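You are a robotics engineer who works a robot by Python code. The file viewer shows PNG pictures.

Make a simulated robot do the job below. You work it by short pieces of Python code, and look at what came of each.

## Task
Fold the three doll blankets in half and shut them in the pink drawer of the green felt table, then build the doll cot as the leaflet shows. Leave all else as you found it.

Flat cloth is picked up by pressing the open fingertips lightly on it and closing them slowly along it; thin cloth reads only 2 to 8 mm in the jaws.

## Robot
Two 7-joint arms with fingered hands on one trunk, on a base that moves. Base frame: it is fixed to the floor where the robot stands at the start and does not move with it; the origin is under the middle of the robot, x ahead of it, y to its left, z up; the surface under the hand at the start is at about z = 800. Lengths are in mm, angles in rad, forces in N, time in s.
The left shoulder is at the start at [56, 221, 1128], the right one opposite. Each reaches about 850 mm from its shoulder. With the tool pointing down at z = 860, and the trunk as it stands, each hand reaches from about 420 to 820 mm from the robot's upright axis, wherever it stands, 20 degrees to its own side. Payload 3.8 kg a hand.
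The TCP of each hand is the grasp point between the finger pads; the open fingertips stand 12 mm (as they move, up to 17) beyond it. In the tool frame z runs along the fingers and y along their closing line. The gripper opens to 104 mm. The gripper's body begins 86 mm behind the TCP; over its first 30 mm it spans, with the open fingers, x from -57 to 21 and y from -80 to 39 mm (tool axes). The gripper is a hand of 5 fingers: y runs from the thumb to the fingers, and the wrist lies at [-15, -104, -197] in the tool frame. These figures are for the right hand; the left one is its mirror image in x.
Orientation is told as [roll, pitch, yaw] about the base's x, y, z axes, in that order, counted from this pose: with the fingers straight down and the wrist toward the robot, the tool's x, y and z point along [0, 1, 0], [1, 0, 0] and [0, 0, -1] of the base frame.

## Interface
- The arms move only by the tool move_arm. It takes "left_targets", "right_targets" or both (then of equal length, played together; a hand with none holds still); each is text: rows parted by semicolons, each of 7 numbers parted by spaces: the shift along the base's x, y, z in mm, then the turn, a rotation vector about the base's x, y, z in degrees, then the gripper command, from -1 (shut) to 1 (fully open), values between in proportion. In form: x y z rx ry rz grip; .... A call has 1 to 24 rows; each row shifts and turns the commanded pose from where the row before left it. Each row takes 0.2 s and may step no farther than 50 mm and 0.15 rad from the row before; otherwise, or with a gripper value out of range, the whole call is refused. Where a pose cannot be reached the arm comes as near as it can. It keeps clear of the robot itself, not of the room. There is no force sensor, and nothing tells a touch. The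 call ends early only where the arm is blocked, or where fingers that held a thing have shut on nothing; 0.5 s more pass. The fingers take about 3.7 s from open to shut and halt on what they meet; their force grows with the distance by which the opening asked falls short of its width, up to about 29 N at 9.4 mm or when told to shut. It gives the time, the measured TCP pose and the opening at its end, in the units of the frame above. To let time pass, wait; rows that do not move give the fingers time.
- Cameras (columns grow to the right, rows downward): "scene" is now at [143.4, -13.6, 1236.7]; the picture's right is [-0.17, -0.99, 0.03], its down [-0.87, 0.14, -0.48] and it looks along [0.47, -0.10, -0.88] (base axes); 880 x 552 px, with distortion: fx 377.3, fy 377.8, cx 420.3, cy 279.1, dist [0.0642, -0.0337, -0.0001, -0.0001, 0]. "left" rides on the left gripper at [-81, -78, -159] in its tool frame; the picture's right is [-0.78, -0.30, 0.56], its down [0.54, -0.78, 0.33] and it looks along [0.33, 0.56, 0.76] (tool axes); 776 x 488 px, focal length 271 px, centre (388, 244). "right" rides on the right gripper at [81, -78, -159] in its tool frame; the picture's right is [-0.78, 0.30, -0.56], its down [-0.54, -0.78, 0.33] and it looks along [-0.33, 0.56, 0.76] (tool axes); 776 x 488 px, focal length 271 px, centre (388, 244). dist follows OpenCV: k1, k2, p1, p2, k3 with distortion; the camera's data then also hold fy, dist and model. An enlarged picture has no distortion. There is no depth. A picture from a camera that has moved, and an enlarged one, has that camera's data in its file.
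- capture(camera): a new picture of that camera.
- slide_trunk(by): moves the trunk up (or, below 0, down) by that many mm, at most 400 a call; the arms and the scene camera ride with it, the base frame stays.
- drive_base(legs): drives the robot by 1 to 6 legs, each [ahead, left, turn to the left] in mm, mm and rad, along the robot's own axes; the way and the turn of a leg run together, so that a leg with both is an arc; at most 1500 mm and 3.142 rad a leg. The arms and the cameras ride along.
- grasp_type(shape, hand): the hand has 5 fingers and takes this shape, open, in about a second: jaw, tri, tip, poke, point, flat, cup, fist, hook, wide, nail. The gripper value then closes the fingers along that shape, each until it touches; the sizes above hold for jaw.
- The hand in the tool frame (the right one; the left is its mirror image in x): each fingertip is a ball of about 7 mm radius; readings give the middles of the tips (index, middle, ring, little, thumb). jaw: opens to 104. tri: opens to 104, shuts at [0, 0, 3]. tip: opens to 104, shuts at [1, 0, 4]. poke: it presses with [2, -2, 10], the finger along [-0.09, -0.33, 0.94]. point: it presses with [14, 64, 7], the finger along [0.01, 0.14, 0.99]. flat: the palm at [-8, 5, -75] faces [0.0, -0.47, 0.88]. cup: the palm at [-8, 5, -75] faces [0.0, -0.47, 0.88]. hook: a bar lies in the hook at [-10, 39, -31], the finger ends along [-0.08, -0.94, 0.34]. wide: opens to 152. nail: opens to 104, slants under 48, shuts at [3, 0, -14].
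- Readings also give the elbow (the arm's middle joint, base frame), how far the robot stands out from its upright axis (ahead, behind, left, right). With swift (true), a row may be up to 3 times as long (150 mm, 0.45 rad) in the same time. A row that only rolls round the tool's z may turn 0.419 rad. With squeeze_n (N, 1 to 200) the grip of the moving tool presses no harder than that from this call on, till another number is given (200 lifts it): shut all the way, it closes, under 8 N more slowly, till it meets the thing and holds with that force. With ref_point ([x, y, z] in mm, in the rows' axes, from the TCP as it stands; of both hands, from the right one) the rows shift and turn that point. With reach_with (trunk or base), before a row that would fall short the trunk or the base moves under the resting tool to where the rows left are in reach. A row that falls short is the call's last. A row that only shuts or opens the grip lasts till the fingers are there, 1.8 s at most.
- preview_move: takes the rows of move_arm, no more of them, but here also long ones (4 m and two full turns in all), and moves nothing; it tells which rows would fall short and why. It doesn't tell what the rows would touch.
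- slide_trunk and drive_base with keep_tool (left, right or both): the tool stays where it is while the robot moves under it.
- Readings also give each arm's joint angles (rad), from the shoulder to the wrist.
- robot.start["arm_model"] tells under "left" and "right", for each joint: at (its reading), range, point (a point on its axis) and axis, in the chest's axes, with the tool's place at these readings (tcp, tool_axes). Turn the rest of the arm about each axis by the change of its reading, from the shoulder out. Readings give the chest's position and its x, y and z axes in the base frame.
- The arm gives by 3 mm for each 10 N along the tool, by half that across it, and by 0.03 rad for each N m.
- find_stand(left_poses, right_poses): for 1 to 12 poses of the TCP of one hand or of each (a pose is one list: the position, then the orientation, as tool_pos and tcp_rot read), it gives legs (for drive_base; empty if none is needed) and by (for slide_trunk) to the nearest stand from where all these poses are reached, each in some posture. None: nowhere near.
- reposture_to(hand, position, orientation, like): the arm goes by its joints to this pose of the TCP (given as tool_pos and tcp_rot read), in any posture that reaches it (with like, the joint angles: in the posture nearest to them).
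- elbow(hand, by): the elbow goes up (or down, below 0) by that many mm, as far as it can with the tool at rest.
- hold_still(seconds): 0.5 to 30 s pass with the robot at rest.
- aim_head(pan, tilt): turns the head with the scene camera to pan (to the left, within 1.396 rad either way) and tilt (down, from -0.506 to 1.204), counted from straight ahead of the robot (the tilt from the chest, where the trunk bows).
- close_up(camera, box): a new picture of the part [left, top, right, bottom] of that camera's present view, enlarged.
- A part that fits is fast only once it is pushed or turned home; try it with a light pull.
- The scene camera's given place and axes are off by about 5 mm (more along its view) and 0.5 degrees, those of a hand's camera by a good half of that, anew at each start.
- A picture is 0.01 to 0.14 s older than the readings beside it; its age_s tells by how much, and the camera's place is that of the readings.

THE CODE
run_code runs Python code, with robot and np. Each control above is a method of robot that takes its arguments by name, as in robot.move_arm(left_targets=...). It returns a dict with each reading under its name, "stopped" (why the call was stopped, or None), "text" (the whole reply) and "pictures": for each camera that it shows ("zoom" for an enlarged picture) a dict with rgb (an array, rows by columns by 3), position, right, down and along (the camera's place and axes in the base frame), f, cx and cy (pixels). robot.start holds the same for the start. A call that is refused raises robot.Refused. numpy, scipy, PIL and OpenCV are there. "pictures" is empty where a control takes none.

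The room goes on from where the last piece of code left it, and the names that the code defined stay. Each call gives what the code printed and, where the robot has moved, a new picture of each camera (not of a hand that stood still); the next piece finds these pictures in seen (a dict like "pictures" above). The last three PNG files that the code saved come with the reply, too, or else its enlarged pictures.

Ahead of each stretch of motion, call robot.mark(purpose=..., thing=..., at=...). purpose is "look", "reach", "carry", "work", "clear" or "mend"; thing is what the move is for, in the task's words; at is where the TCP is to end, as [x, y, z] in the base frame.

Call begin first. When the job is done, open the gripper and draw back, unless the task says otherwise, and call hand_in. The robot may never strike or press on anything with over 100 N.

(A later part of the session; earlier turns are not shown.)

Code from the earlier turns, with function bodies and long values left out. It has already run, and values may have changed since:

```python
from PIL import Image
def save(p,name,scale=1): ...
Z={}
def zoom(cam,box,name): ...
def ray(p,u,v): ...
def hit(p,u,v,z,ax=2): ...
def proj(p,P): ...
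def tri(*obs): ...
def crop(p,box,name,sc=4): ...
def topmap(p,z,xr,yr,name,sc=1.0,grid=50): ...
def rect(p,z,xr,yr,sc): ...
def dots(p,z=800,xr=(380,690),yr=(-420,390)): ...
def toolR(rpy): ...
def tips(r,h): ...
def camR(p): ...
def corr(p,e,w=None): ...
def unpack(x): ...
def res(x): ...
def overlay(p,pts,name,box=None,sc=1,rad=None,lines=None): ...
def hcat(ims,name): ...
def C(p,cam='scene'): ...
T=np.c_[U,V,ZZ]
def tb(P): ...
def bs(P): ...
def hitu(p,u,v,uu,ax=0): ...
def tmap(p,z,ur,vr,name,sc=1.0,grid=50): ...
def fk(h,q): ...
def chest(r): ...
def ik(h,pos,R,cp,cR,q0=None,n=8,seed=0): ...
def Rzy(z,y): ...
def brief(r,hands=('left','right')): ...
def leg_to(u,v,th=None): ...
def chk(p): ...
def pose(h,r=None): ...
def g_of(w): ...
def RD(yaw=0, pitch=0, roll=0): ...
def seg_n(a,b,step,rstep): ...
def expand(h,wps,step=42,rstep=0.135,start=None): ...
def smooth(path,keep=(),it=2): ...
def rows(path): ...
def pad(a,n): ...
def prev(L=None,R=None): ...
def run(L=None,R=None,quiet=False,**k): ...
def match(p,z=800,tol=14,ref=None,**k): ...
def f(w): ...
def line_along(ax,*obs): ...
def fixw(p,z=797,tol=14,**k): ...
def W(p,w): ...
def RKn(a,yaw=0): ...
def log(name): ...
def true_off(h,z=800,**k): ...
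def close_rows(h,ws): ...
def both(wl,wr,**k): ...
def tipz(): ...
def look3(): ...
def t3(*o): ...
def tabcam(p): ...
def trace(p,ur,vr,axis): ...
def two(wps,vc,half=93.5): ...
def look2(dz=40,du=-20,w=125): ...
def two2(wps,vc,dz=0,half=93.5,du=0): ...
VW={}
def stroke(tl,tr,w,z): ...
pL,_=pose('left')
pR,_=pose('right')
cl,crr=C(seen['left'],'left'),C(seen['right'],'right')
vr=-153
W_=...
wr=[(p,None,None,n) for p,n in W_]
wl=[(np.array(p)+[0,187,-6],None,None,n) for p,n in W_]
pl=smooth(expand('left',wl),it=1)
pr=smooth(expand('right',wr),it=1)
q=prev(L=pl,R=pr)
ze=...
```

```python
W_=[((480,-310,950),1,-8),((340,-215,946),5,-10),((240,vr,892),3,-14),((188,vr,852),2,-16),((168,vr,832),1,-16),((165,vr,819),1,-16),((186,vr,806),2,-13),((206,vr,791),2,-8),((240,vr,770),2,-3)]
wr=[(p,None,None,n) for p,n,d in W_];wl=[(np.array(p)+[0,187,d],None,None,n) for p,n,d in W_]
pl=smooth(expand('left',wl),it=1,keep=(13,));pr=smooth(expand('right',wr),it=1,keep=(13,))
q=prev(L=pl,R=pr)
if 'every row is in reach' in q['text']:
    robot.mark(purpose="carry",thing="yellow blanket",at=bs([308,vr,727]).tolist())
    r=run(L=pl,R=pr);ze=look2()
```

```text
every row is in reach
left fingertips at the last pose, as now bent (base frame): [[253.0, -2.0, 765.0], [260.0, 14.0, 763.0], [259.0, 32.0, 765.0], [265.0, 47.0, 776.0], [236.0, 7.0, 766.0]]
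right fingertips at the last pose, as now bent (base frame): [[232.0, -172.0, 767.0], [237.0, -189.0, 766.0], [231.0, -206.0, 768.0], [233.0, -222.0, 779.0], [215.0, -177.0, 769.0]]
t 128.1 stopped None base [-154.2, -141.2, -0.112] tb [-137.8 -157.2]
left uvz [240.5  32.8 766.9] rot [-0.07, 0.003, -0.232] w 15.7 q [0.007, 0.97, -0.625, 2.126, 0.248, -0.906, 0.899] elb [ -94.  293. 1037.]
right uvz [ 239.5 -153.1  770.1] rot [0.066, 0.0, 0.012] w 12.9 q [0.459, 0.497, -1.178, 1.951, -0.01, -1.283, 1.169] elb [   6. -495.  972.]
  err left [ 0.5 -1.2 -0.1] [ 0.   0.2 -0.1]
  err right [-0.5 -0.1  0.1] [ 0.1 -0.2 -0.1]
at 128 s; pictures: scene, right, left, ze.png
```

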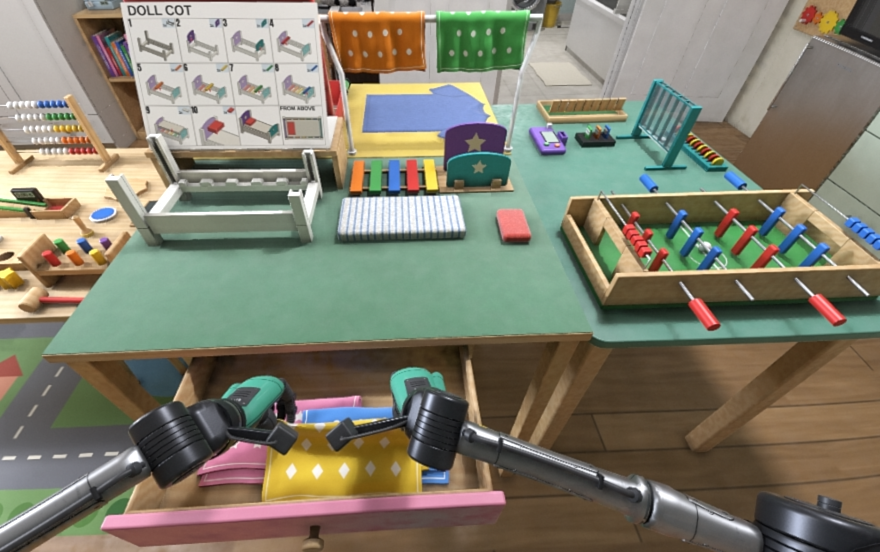

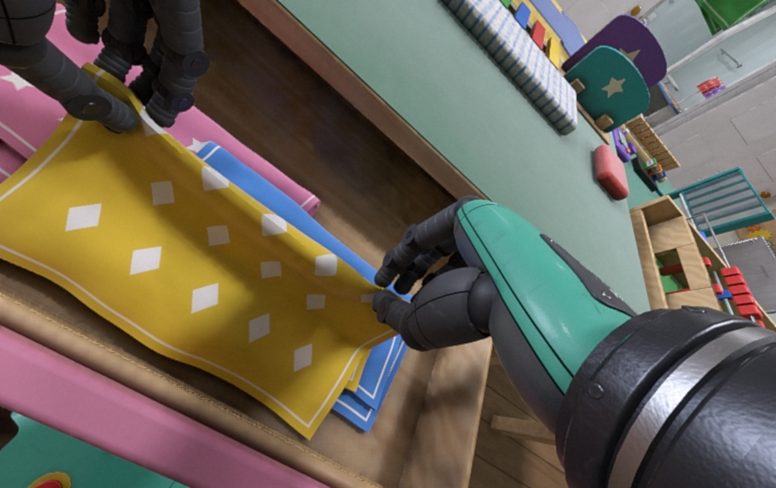

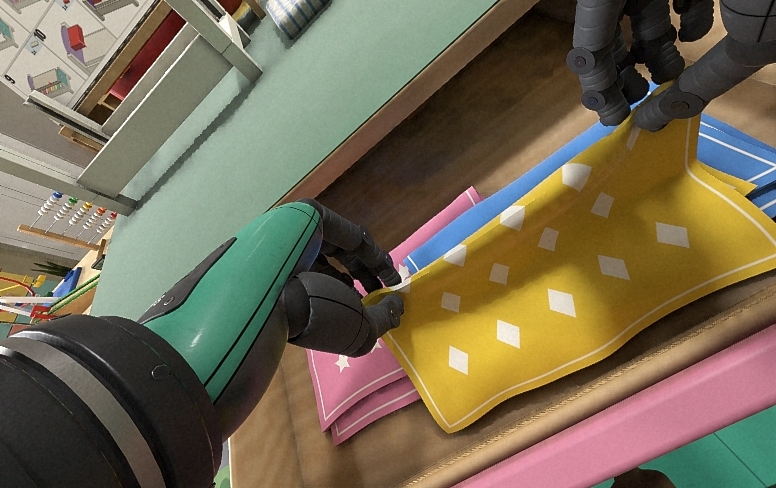

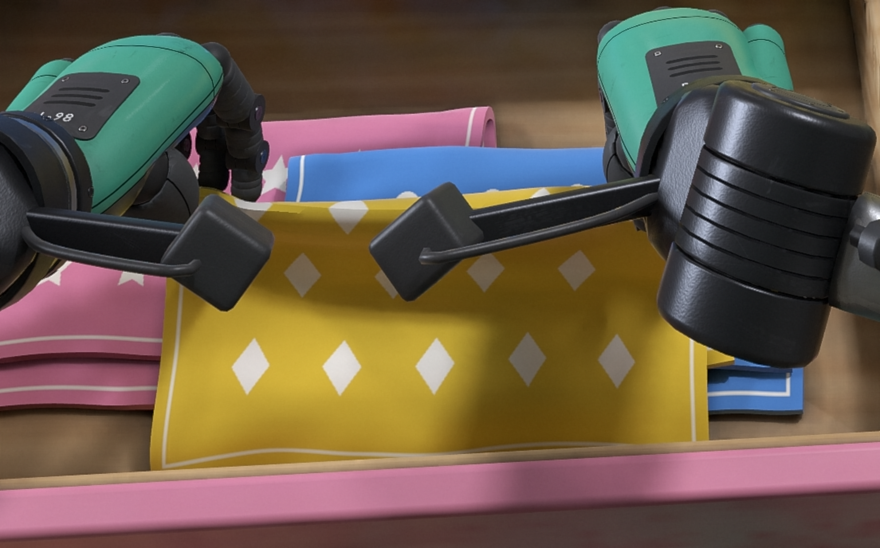

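```python
wr=[((275,vr,747),None,None,2),((298,vr,731),None,None,2),((309,vr,724),None,None,1)]
wl=[((272,vr+187,748),None,None,2),((293,vr+187,734),None,None,2),((302,vr+187,727),None,None,1)]
r=both(wl,wr)
robot.mark(purpose="clear",thing="yellow blanket",at=bs([295,-190,840]).tolist())
r=both([(None,None,g_of(33),1),((300,36,765),None,None,2),((285,70,835),None,None,2)],[(None,None,g_of(31),1),((306,vr,762),None,None,2),((295,-190,835),None,None,2)],squeeze_n=200);ze=look2(140,-45,150)
```

```text
t 129.8 stopped None base [-154.2, -141.2, -0.112] tb [-137.8 -157.2]
left uvz [301.5  34.4 727.2] rot [-0.07, 0.0, -0.232] w 15.7 q [0.183, 0.803, -0.695, 1.827, 0.312, -0.824, 0.75] elb [ -59.  259. 1006.]
right uvz [ 309.  -152.7  724.4] rot [0.068, 0.0, 0.012] w 12.6 q [0.55, 0.393, -1.162, 1.616, 0.056, -1.075, 1.114] elb [  33. -467.  975.]
  err left [-0.5  0.4  0.2] [-0.  -0.2 -0. ]
  err right [0.  0.3 0.4] [0.1 0.  0. ]
t 132.7 stopped None base [-154.2, -141.2, -0.112] tb [-137.8 -157.2]
left uvz [284.7  70.7 835.4] rot [-0.072, -0.002, -0.23] w 33.2 q [0.136, 1.103, -0.525, 2.15, 0.546, -0.948, 0.792] elb [ -71.  316. 1075.]
right uvz [ 295.  -190.2  834.4] rot [0.066, 0.0, 0.012] w 27.6 q [0.602, 0.581, -1.066, 2.007, 0.227, -1.326, 1.058] elb [  37. -519. 1003.]
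  err left [-0.3  0.7  0.4] [-0.1 -0.1  0.1]
  err right [-0.  -0.2 -0.6] [-0.1 -0.  -0. ]
at 133 s; pictures: scene, right, left, ze.png
```

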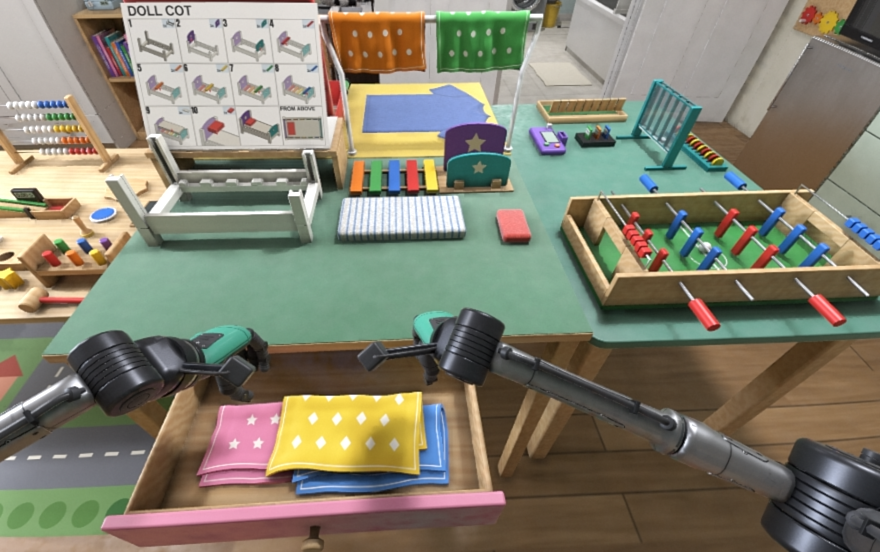

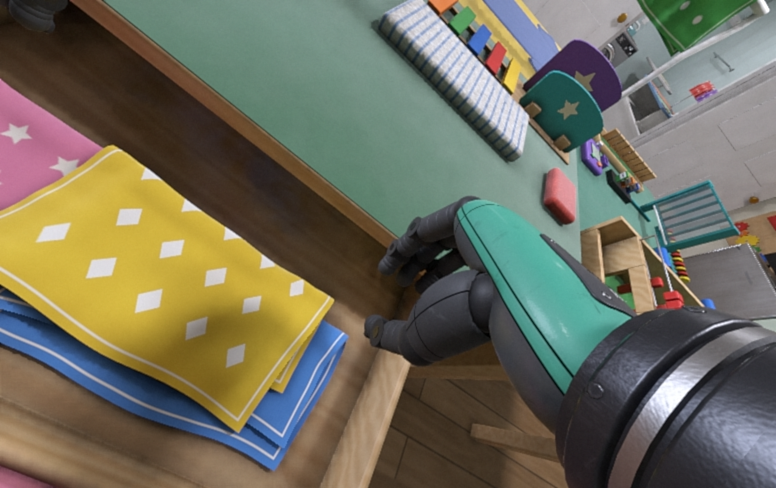

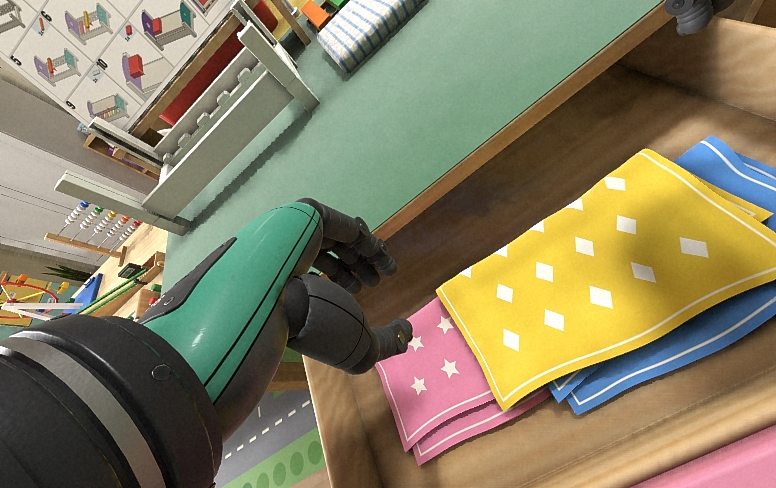

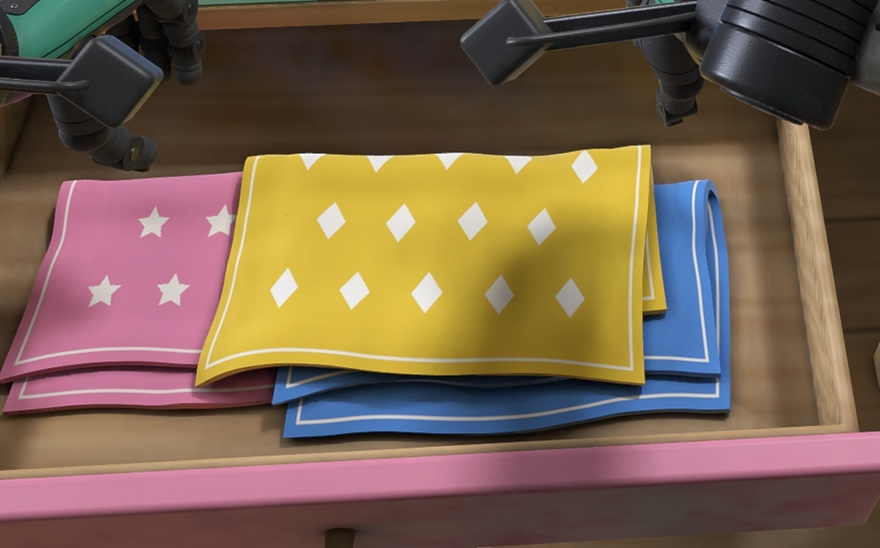

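```python
log('yellow laid')
cl,crr=C(seen['left'],'left'),C(seen['right'],'right')
za=C(zoom('left',[420,250,600,440],'za'),'left');zb=C(zoom('right',[190,270,370,480],'zb'),'right')
print('top corners',t3((ze,196,382),(cl,503,410)),t3((ze,644,381),(crr,237,432)))
print('bottom right corner',t3((ze,666,310),(crr,281,391),(cl,773,213)))
print('fold',t3((cl,437,289),(crr,112,146),(ze,246,157)),t3((cl,645,149),(crr,333,299),(ze,650,146)))
print('row3',t3((ze,585,165),(cl,615,184),(crr,297,287)),'row2',t3((ze,541,226),(cl,626,224),(crr,251,304)),t3((ze,331,220),(cl,505,293),(crr,129,216)))
print('row1',t3((ze,570,297),(cl,694,247),(crr,235,355)),t3((ze,284,287),(cl,511,341),(crr,53,233)))
VW['Yframe2']=C(zoom('scene',[95,120,335,260],'Yframe2'));VW['Yparts2']=C(zoom('scene',[325,110,545,250],'Yparts2'))
hcat([Image.open('za.png'),Image.open('zb.png')],'a.png')
```

```text
top corners (array([196.7,  71.1, 690.3]), array([0.2, 0.2])) (array([ 180.4, -176.5,  702.9]), array([0.8, 0.8]))
bottom right corner (array([ 221.1, -191.8,  696.8]), array([0.8, 1.3, 1.9]))
fold (array([317.6,  59.5, 717.5]), array([2.6, 1.9, 1. ])) (array([ 322.4, -187.8,  699.1]), array([1.4, 0.9, 0.8]))
row3 (array([ 311.3, -146.3,  697.7]), array([0.4, 0.8, 1. ])) row2 (array([ 271.2, -119.7,  702.8]), array([0.4, 2. , 1.7])) (array([275.7,   3.8, 714.9]), array([0.7, 1.7, 1.3]))
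row1 (array([ 228.1, -136.8,  702.4]), array([0.3, 1.7, 1.8])) (array([237.6,  25.8, 712.4]), array([1.1, 1.8, 2. ]))
at 133 s; pictures: Yframe2.png, Yparts2.png, a.png
```

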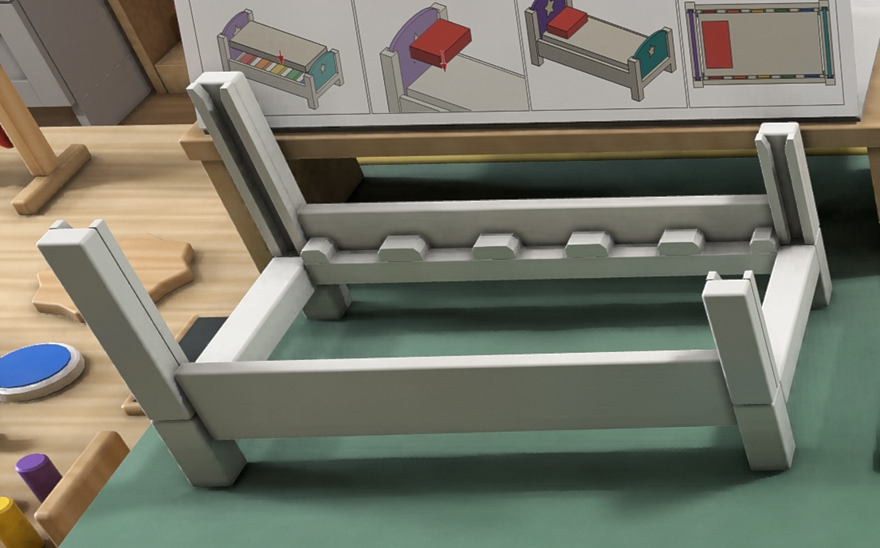

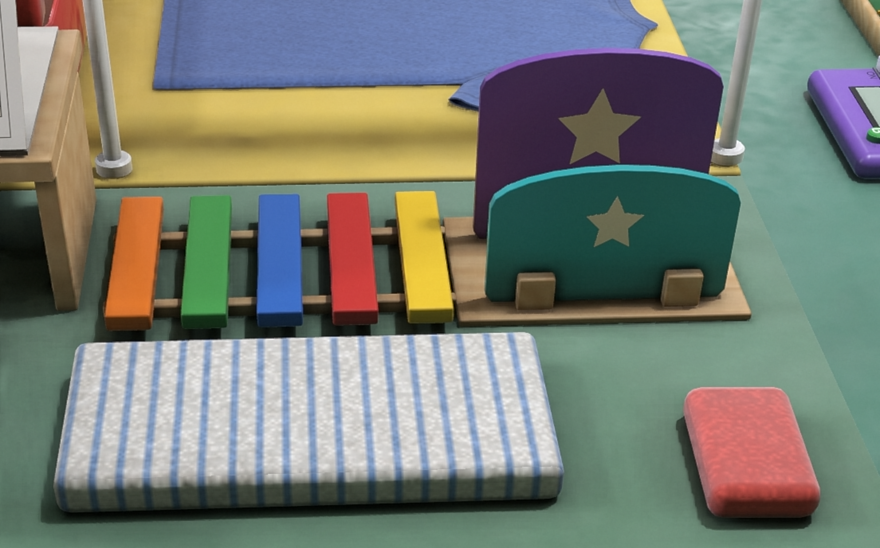

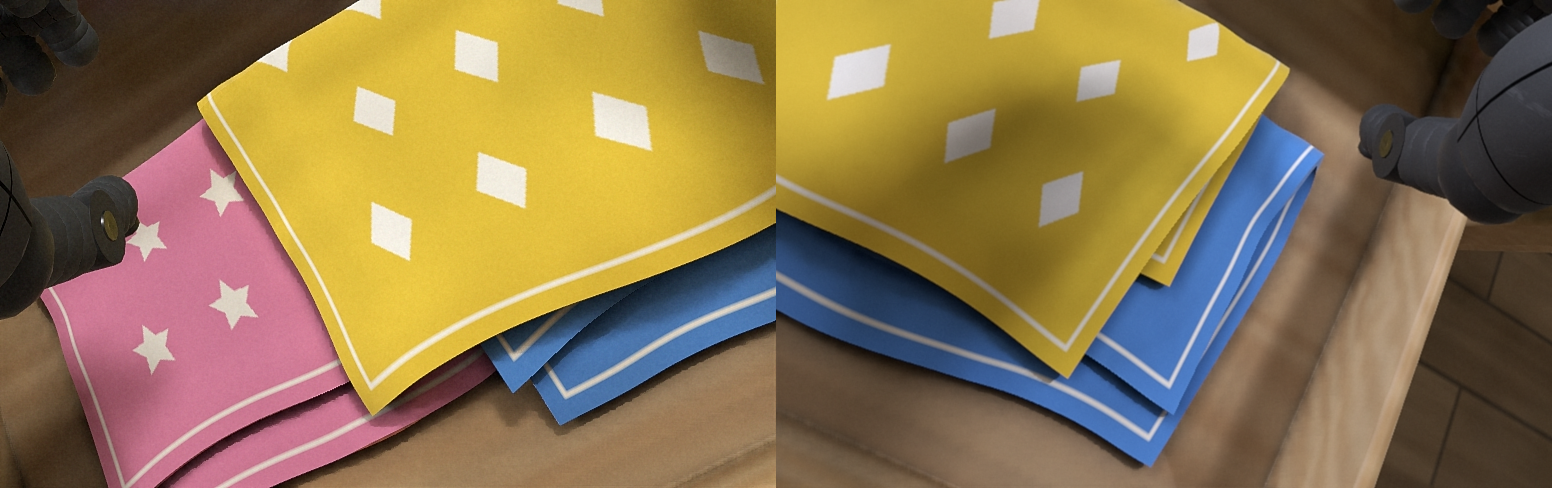

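```python
RN=RD(0,-10,0)
print(RN.round(2))
thumb=np.array([0,-59,2.])
tip0=np.array([165,-165,700.])
p_=lambda t:np.array(t)-RN@thumb
print(p_(tip0),p_(tip0)+RN@[0,-80,-86],p_(tip0)+RN@[0,-68,-60],p_(tip0)+RN@[-11,59,4],p_(tip0)+RN@[-58,0,-40])
pa=expand('right',[(p_(tip0+[12,-5,85]),RN,1.0,3),(None,None,None,1),(p_(tip0+[0,0,30]),None,None,2),(p_(tip0),None,None,2)])
_=prev(R=pa)
print(t3((ze,600,380),(crr,205,402)),hitu(crr,215,411,-163,1))
```

```text
[[ 0.    0.98  0.17]
 [ 1.    0.    0.  ]
 [ 0.    0.17 -0.98]]
[ 222.756 -165.     712.215] [ 129.038 -165.     783.016] [ 145.371 -165.     759.495] [ 281.555 -176.     718.521] [ 215.81  -223.     751.607]
every row is in reach
right fingertips at the last pose, as now bent (base frame): [[226.0, -185.0, 712.0], [225.0, -202.0, 712.0], [223.0, -219.0, 716.0], [221.0, -233.0, 728.0], [181.0, -186.0, 705.0]]
(array([ 187.5, -147. ,  684. ]), array([6., 6.])) [ 174.538 -163.     554.385]
at 133 s; pictures: scene
```

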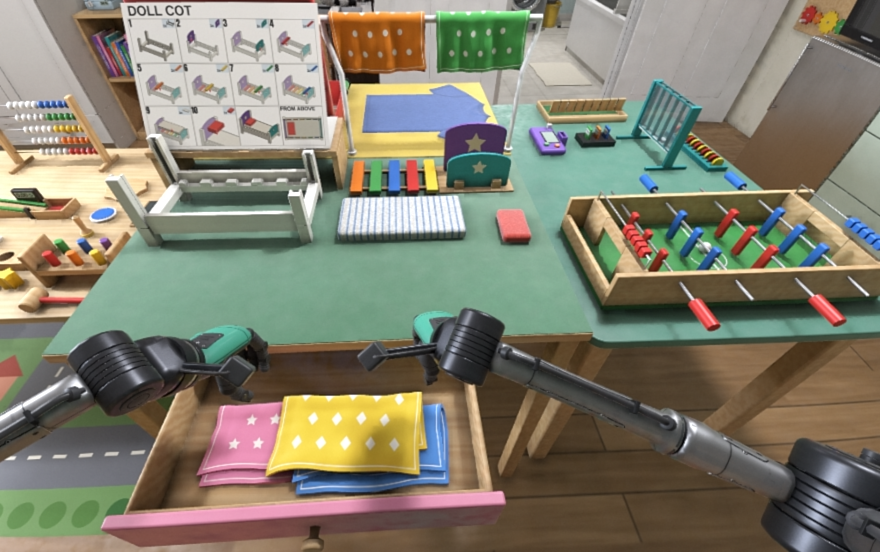

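```python
RN=RD(0,-12,0);p_=lambda t:np.array(t)-RN@thumb
tip0=np.array([167,-168,699.5])
robot.mark(purpose="mend",thing="yellow blanket",at=bs(p_(tip0+[40,-8,2])).tolist())
pa=expand('right',[(p_(tip0+[20,-5,90]),RN,1.0,3),(None,None,None,1),(p_(tip0+[2,0,35]),None,None,2),(p_(tip0),None,None,2)])
r=run(R=pa);print(tb(tips(r,'right')).round(1))
zb=C(zoom('right',[250,280,450,470],'zb'),'right');za=C(zoom('left',[626,130,776,330],'za'),'left')
overlay(zb,list(tips(r,'right')),'zb.png',rad=7)
```

```text
t 134.7 stopped None base [-154.2, -141.2, -0.112] tb [-137.8 -157.2]
right uvz [ 223.6 -168.   713.8] rot [0.003, -0.208, -0.107] w 102.9 q [0.36, 0.476, -1.332, 1.817, -0.468, -1.253, 1.489] elb [ -22. -488.  959.]
  err right [-0.7  0.   0.1] [0.2 0.1 0.2]
[[ 278.2 -161.4  721.9]
 [ 282.8 -178.9  721.9]
 [ 282.9 -196.   725.5]
 [ 275.8 -211.6  743.6]
 [ 166.2 -168.5  699.5]]
at 135 s; pictures: scene, right, za.png, zb.png
```

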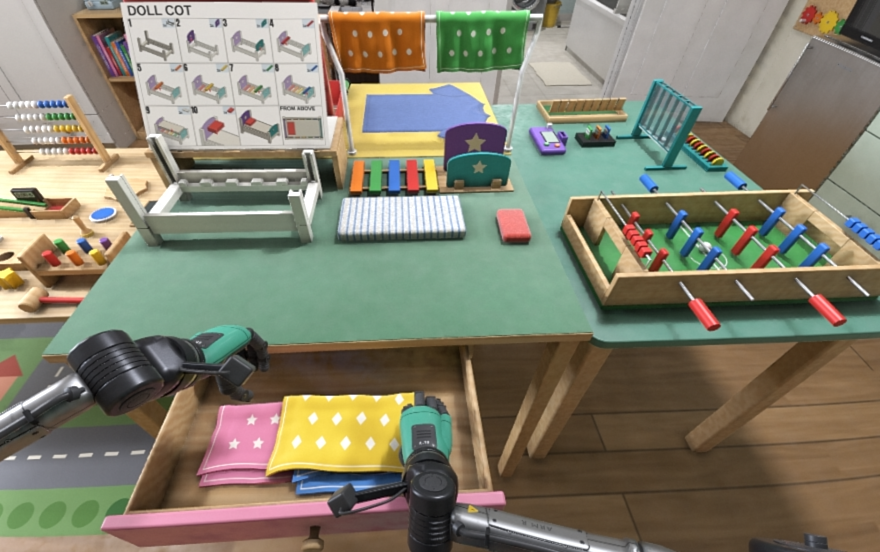

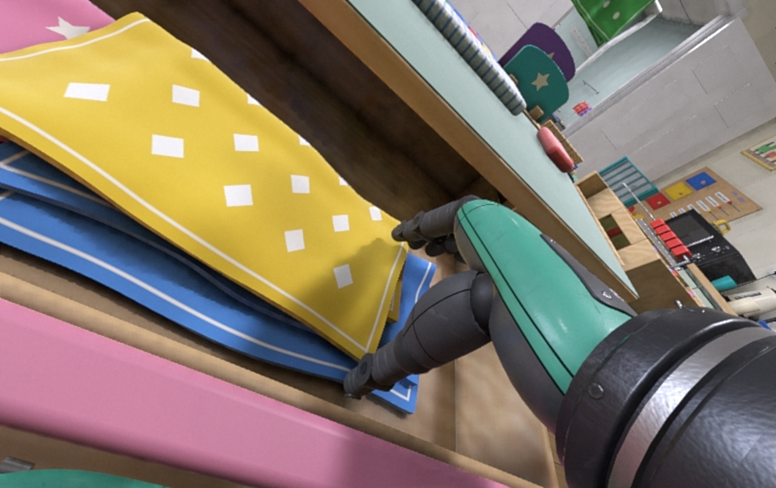

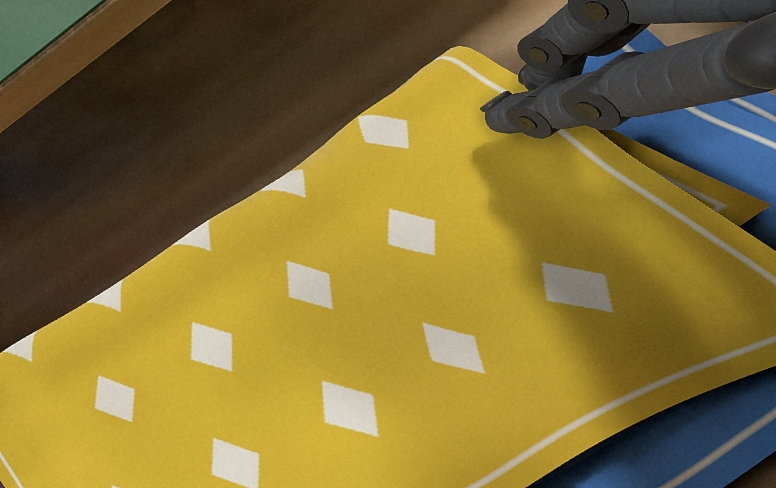

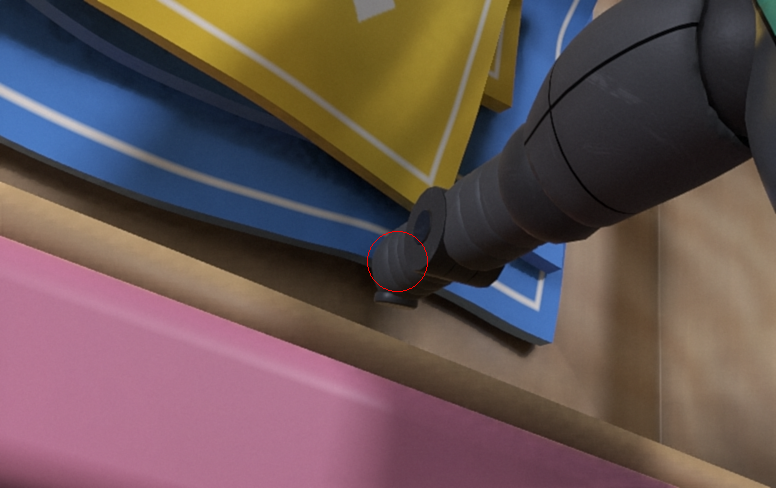

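```python
pa=expand('right',[(p_([173,-163,699.5]),None,None,1),(p_([197,-164,700.5]),None,None,4)])
r=run(R=pa);print(tb(tips(r,'right')).round(1))
zb=C(zoom('right',[250,200,470,440],'zb'),'right');za=C(zoom('left',[626,130,776,330],'za'),'left')
```

```text
t 136.0 stopped None base [-154.2, -141.2, -0.112] tb [-137.8 -157.2]
right uvz [ 255.  -164.3  714.4] rot [0.005, -0.208, -0.107] w 102.9 q [0.403, 0.44, -1.293, 1.747, -0.415, -1.211, 1.452] elb [  -9. -479.  960.]
  err right [ 0.7 -0.3 -0.3] [0.1 0.  0. ]
[[ 309.6 -157.8  722.5]
 [ 314.2 -175.2  722.4]
 [ 314.3 -192.4  726. ]
 [ 307.2 -208.   744.1]
 [ 197.6 -164.8  700.1]]
at 136 s; pictures: scene, right, zb.png, za.png
```

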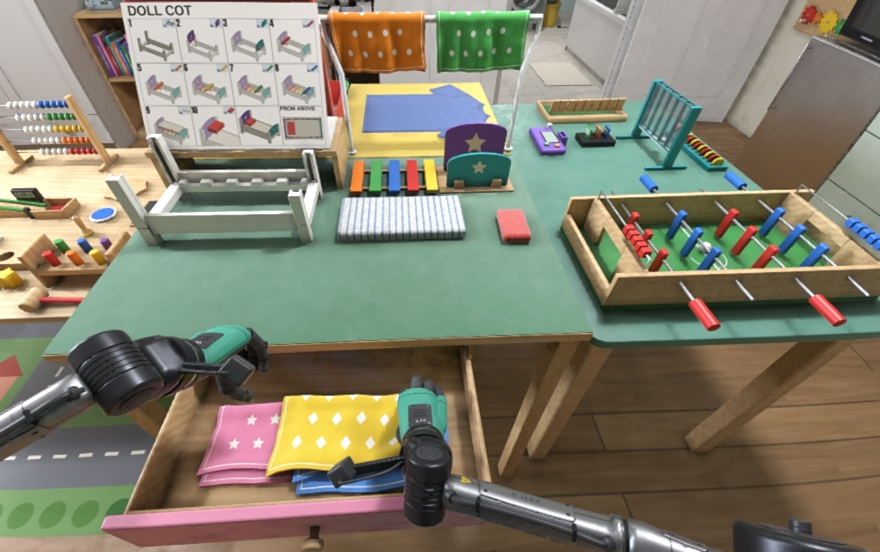

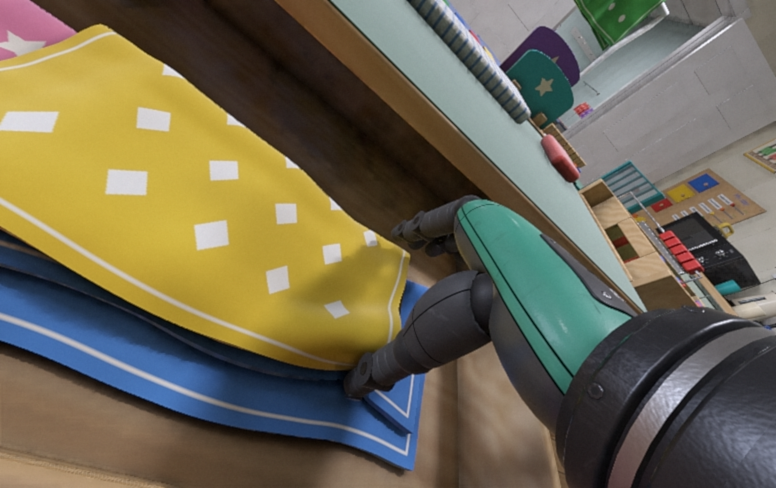

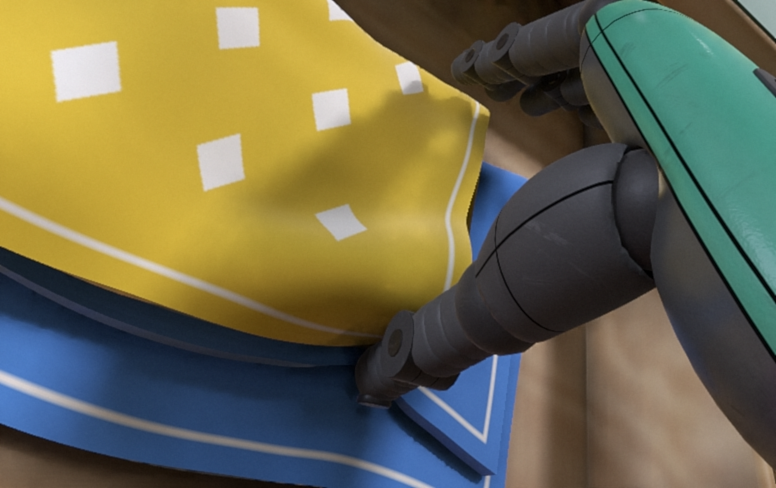

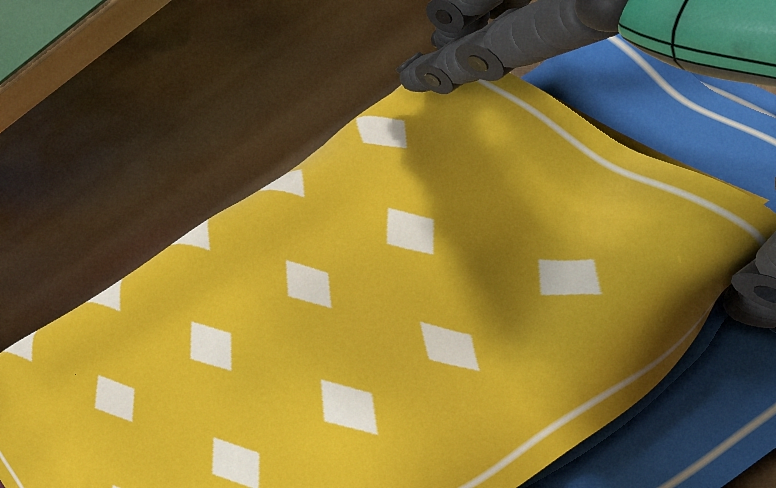

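```python
def th(t,w,n): return (np.array(t)-RN@np.array([0,-(w/2+7.2),2.4]),RN,g_of(w),n)
pa=expand('right',[th((207,-165,700.5),104,1),th((215,-166,702.5),104,1),th((224,-167,705.5),104,1),th((234,-168,708),98,1),th((246,-168,708.5),92,1)])
r=run(R=pa);print(tb(tips(r,'right')).round(1))
zb=C(zoom('right',[250,200,470,440],'zb'),'right');za=C(zoom('left',[626,130,776,330],'za'),'left')
```

```text
t 137.5 stopped None base [-154.2, -141.2, -0.112] tb [-137.8 -157.2]
right uvz [ 296.7 -168.3  722. ] rot [-0.003, -0.206, -0.114] w 93.8 q [0.482, 0.412, -1.262, 1.672, -0.332, -1.176, 1.407] elb [  14. -471.  966.]
  err right [-0.9 -0.3  0.1] [-0.2  0.2 -0.3]
[[ 349.  -162.3  727.4]
 [ 350.5 -179.3  729.5]
 [ 346.1 -196.3  733.1]
 [ 343.4 -211.5  747.9]
 [ 247.2 -168.5  707.4]]
at 138 s; pictures: scene, right, zb.png, za.png
```

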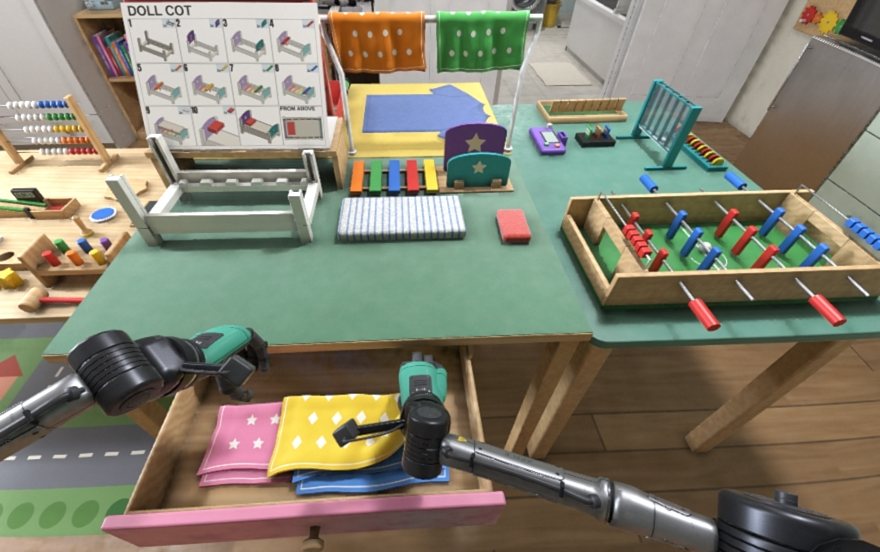

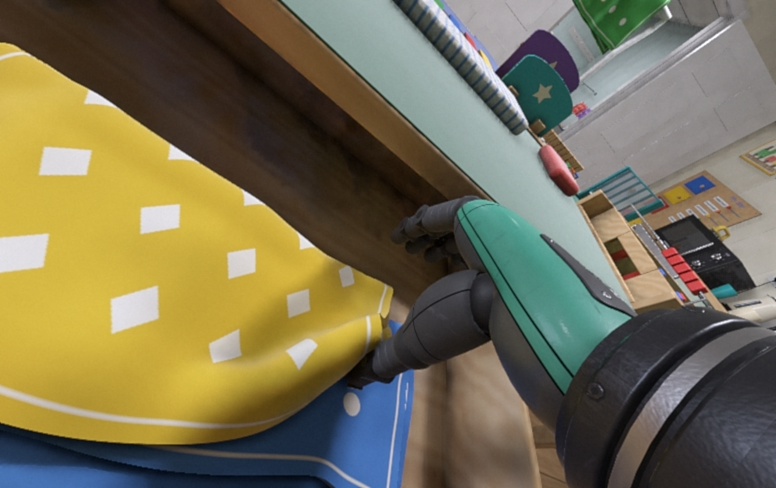

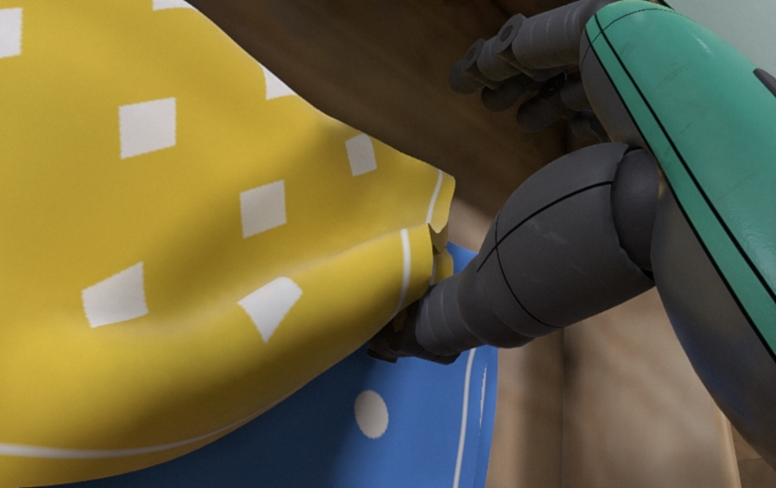

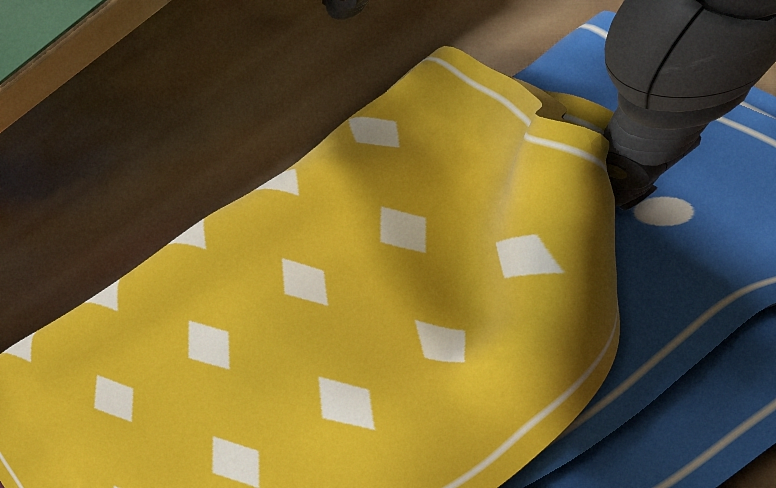

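```python
pa=expand('right',[th((230,-168,707),92,2),th((205,-167,704),92,3),th((195,-167,730),92,1),th((195,-175,775),92,1)])
r=run(R=pa);print(tb(tips(r,'right')).round(1))
zb=C(zoom('right',[170,220,420,470],'zb'),'right');za=C(zoom('left',[600,130,776,330],'za'),'left');ze=C(zoom('scene',[250,370,470,510],'ze'))
```

```text
t 140.0 stopped None base [-154.2, -141.2, -0.112] tb [-137.8 -157.2]
right uvz [ 246.9 -175.   788.3] rot [-0.003, -0.218, -0.105] w 93.4 q [0.435, 0.525, -1.264, 2.011, -0.337, -1.382, 1.349] elb [  -3. -502.  972.]
  err right [ 0.4  0.  -0.1] [-0.2 -0.5  0.2]
[[ 299.9 -168.6  796. ]
 [ 299.3 -185.6  796.1]
 [ 299.6 -203.3  799.7]
 [ 296.  -217.7  816. ]
 [ 194.8 -175.1  773.7]]
at 140 s; pictures: scene, right, zb.png, za.png, ze.png
```

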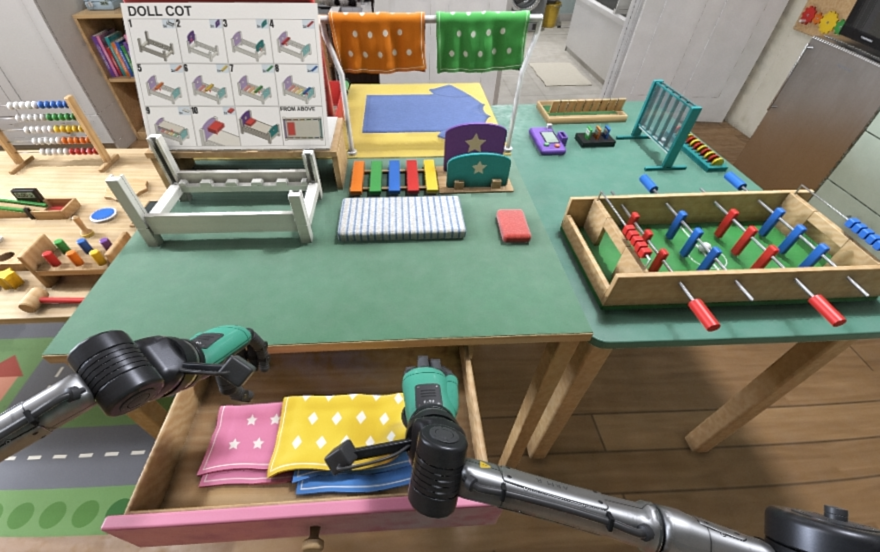

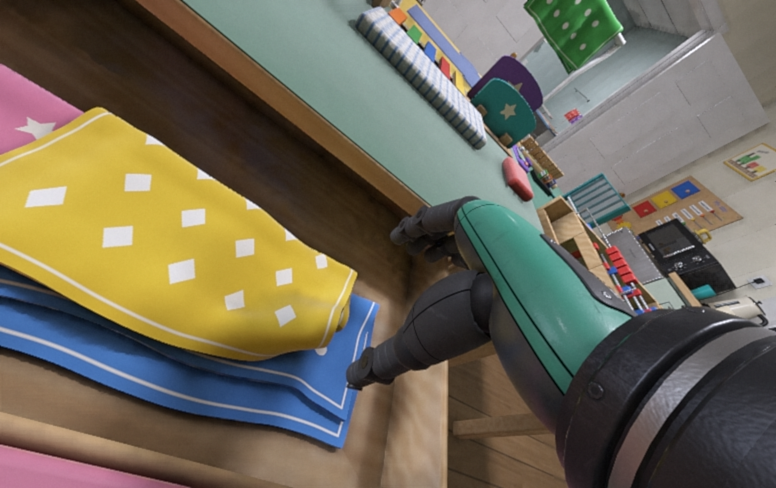

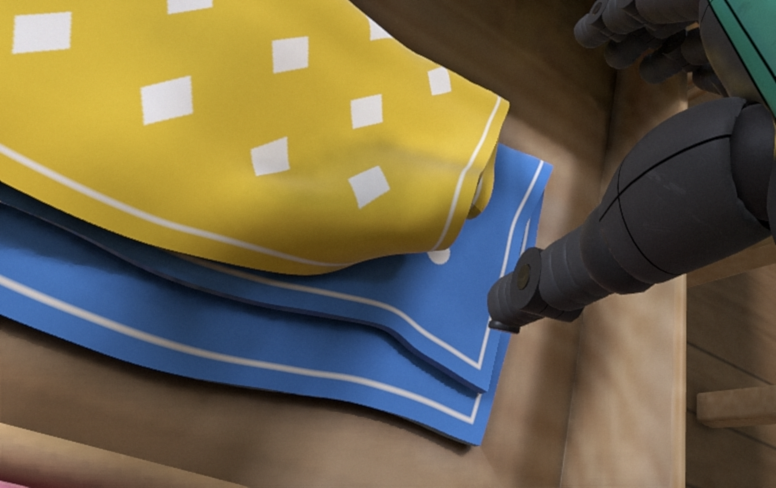

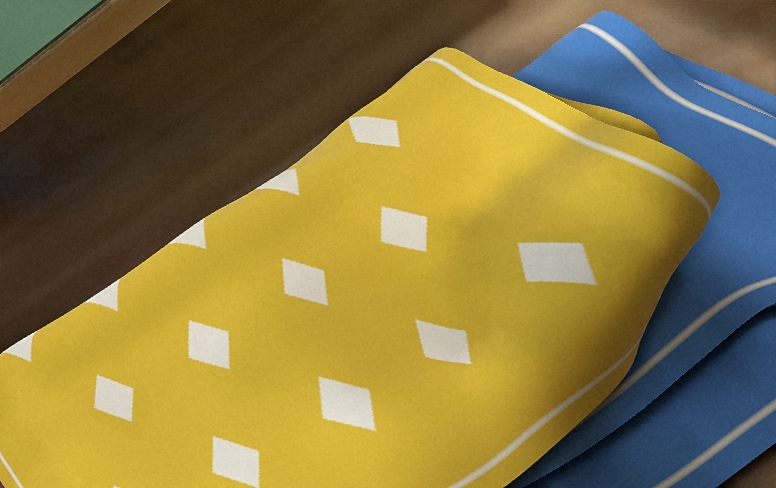

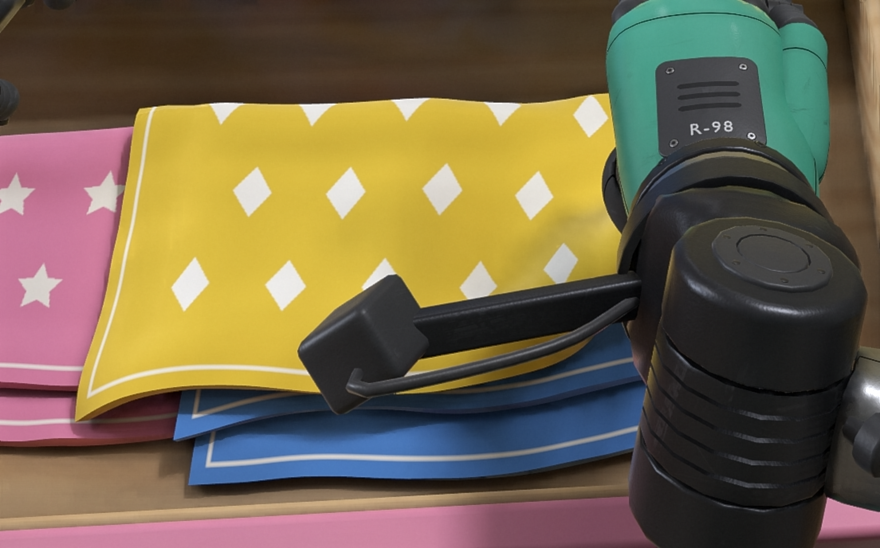

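```python
cl,crr=C(seen['left'],'left'),C(seen['right'],'right')
print('row1',t3((za,557,263),(zb,369,186)),t3((za,443,342),(zb,270,156)),t3((za,347,403),(zb,166,99)))
print('row2',t3((za,404,228),(zb,366,110)),'row3',t3((za,375,132),(zb,439,81)))
# white line on the right edge: match along epipolar curves
def curve3(pa_,ptsA,pb_,ptsB):
    B=np.array(ptsB,float);t=np.linspace(0,len(B)-1,300);B=np.c_[np.interp(t,range(len(B)),B[:,0]),np.interp(t,range(len(B)),B[:,1])]
    for a in ptsA:
        rs=[tri((pa_,*a),(pb_,*b)) for b in B];i=int(np.argmin([e.sum() for X,e in rs]));print(a,tb(rs[i][0]).round(1),rs[i][1].round(1),B[i].round())
curve3(za,[(430,58),(480,82),(540,117),(600,150),(660,176),(695,195),(710,212)],zb,[(500,97),(487,130),(474,160),(462,172),(455,200),(447,230),(435,250)])
print('hem bulge',t3((za,632,355),(zb,335,265)),'silhouette',hit(zb,400,255,712)@T,hit(zb,450,246,712)@T)
print('bottom curl',t3((za,655,133),(zb,490,190)))
zoom('right',[290,290,380,370],'zb2');zoom('left',[700,150,776,230],'za2')
```

```text
row1 (array([ 237.2, -134.5,  710.9]), array([0.3, 0.3])) (array([235.5, -96.2, 700.1]), array([0.8, 0.8])) (array([233.1, -56.3, 711.1]), array([1.1, 1.1]))
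row2 (array([ 275.6, -120.1,  698.2]), array([0.6, 0.6])) row3 (array([ 315.7, -146.5,  693.2]), array([0., 0.]))
(430, 58) [ 329.5 -184.2  691.2] [0. 0.] [499.  98.]
(480, 82) [ 306.4 -180.6  698.8] [0. 0.] [491. 121.]
(540, 117) [ 282.  -178.2  701.7] [0. 0.] [477. 154.]
(600, 150) [ 258.3 -168.3  717.5] [0. 0.] [462. 174.]
(660, 176) [ 242.2 -169.1  719.3] [0. 0.] [454. 205.]
(695, 195) [ 233.2 -171.5  715.5] [0. 0.] [447. 229.]
(710, 212) [ 227.5 -171.3  712.2] [0. 0.] [439. 244.]
hem bulge (array([ 208.2, -137.5,  690.1]), array([3.6, 3.6])) silhouette [ 216.721 -157.454  712.   ] [ 228.744 -176.602  712.   ]
bottom curl (array([ 254.1, -180.5,  721.8]), array([2., 2.]))
at 140 s; pictures: zb2.png, za2.png
```

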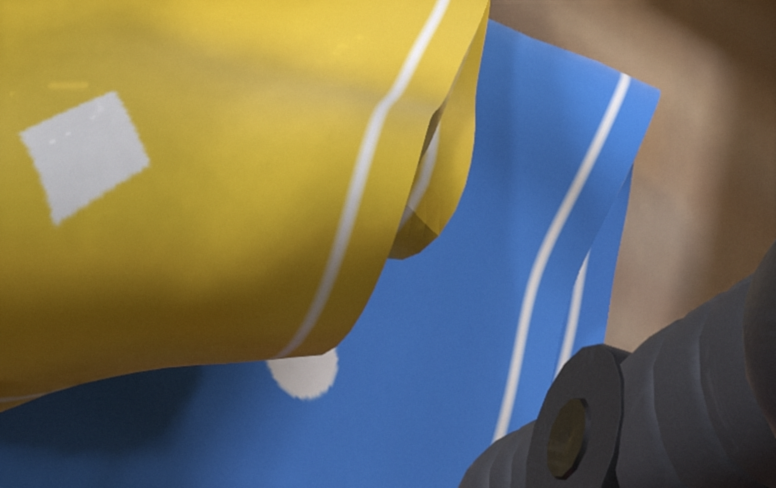

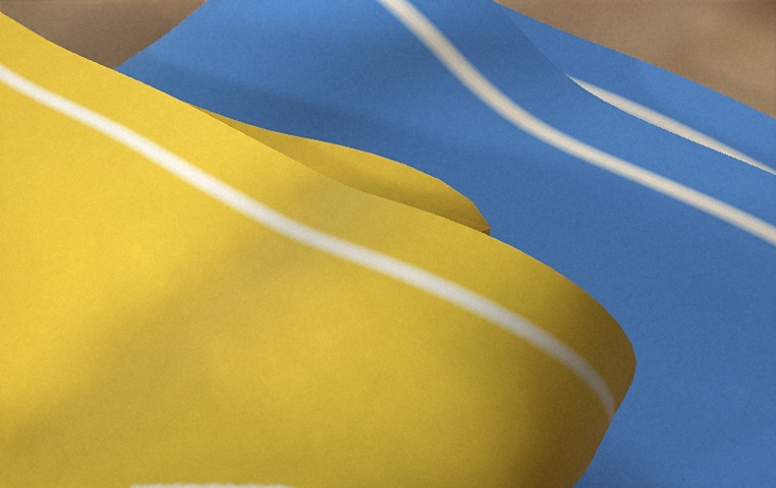

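```python
RP=RD(4,-8,0)
c0_=np.array([223.5,-160,708.3])
robot.mark(purpose="mend",thing="yellow blanket",at=bs(c0_).tolist())
pa=expand('right',[((228,-162,755),RP,g_of(28),1),(None,None,None,1),(None,None,None,1),(c0_+[0,0,22],None,None,1),(c0_,None,None,2)])
pa=pa[:2]+[(pa[1][0],pa[1][1],pa[1][2])]+pa[2:]
r=run(R=pa);print(r['right_fingertips'],tb(tips(r,'right')).round(1))
zb=C(zoom('right',[280,200,470,400],'zb'),'right');za=C(zoom('left',[640,130,776,290],'za'),'left')
```

```text
t 141.8 stopped None base [-154.2, -141.2, -0.112] tb [-137.8 -157.2]
right uvz [ 223.8 -159.7  709.2] rot [0.002, -0.142, -0.04] w 23.1 q [0.391, 0.473, -1.323, 1.806, -0.354, -1.21, 1.401] elb [ -14. -488.  961.]
  err right [0.3 0.3 0.9] [ 0.1 -0.1 -0. ]
[[6.4, 14.9, 2.9], [-10.9, 18.2, 2.6], [-28.4, 15.2, 0.1], [-43.2, 16.4, -12.0], [0.8, -12.6, 1.0]] [[ 238.5 -152.2  708.5]
 [ 242.9 -169.3  709.2]
 [ 240.8 -187.   711.2]
 [ 241.3 -201.8  723.3]
 [ 211.4 -159.7  706.4]]
at 142 s; pictures: scene, right, zb.png, za.png
```

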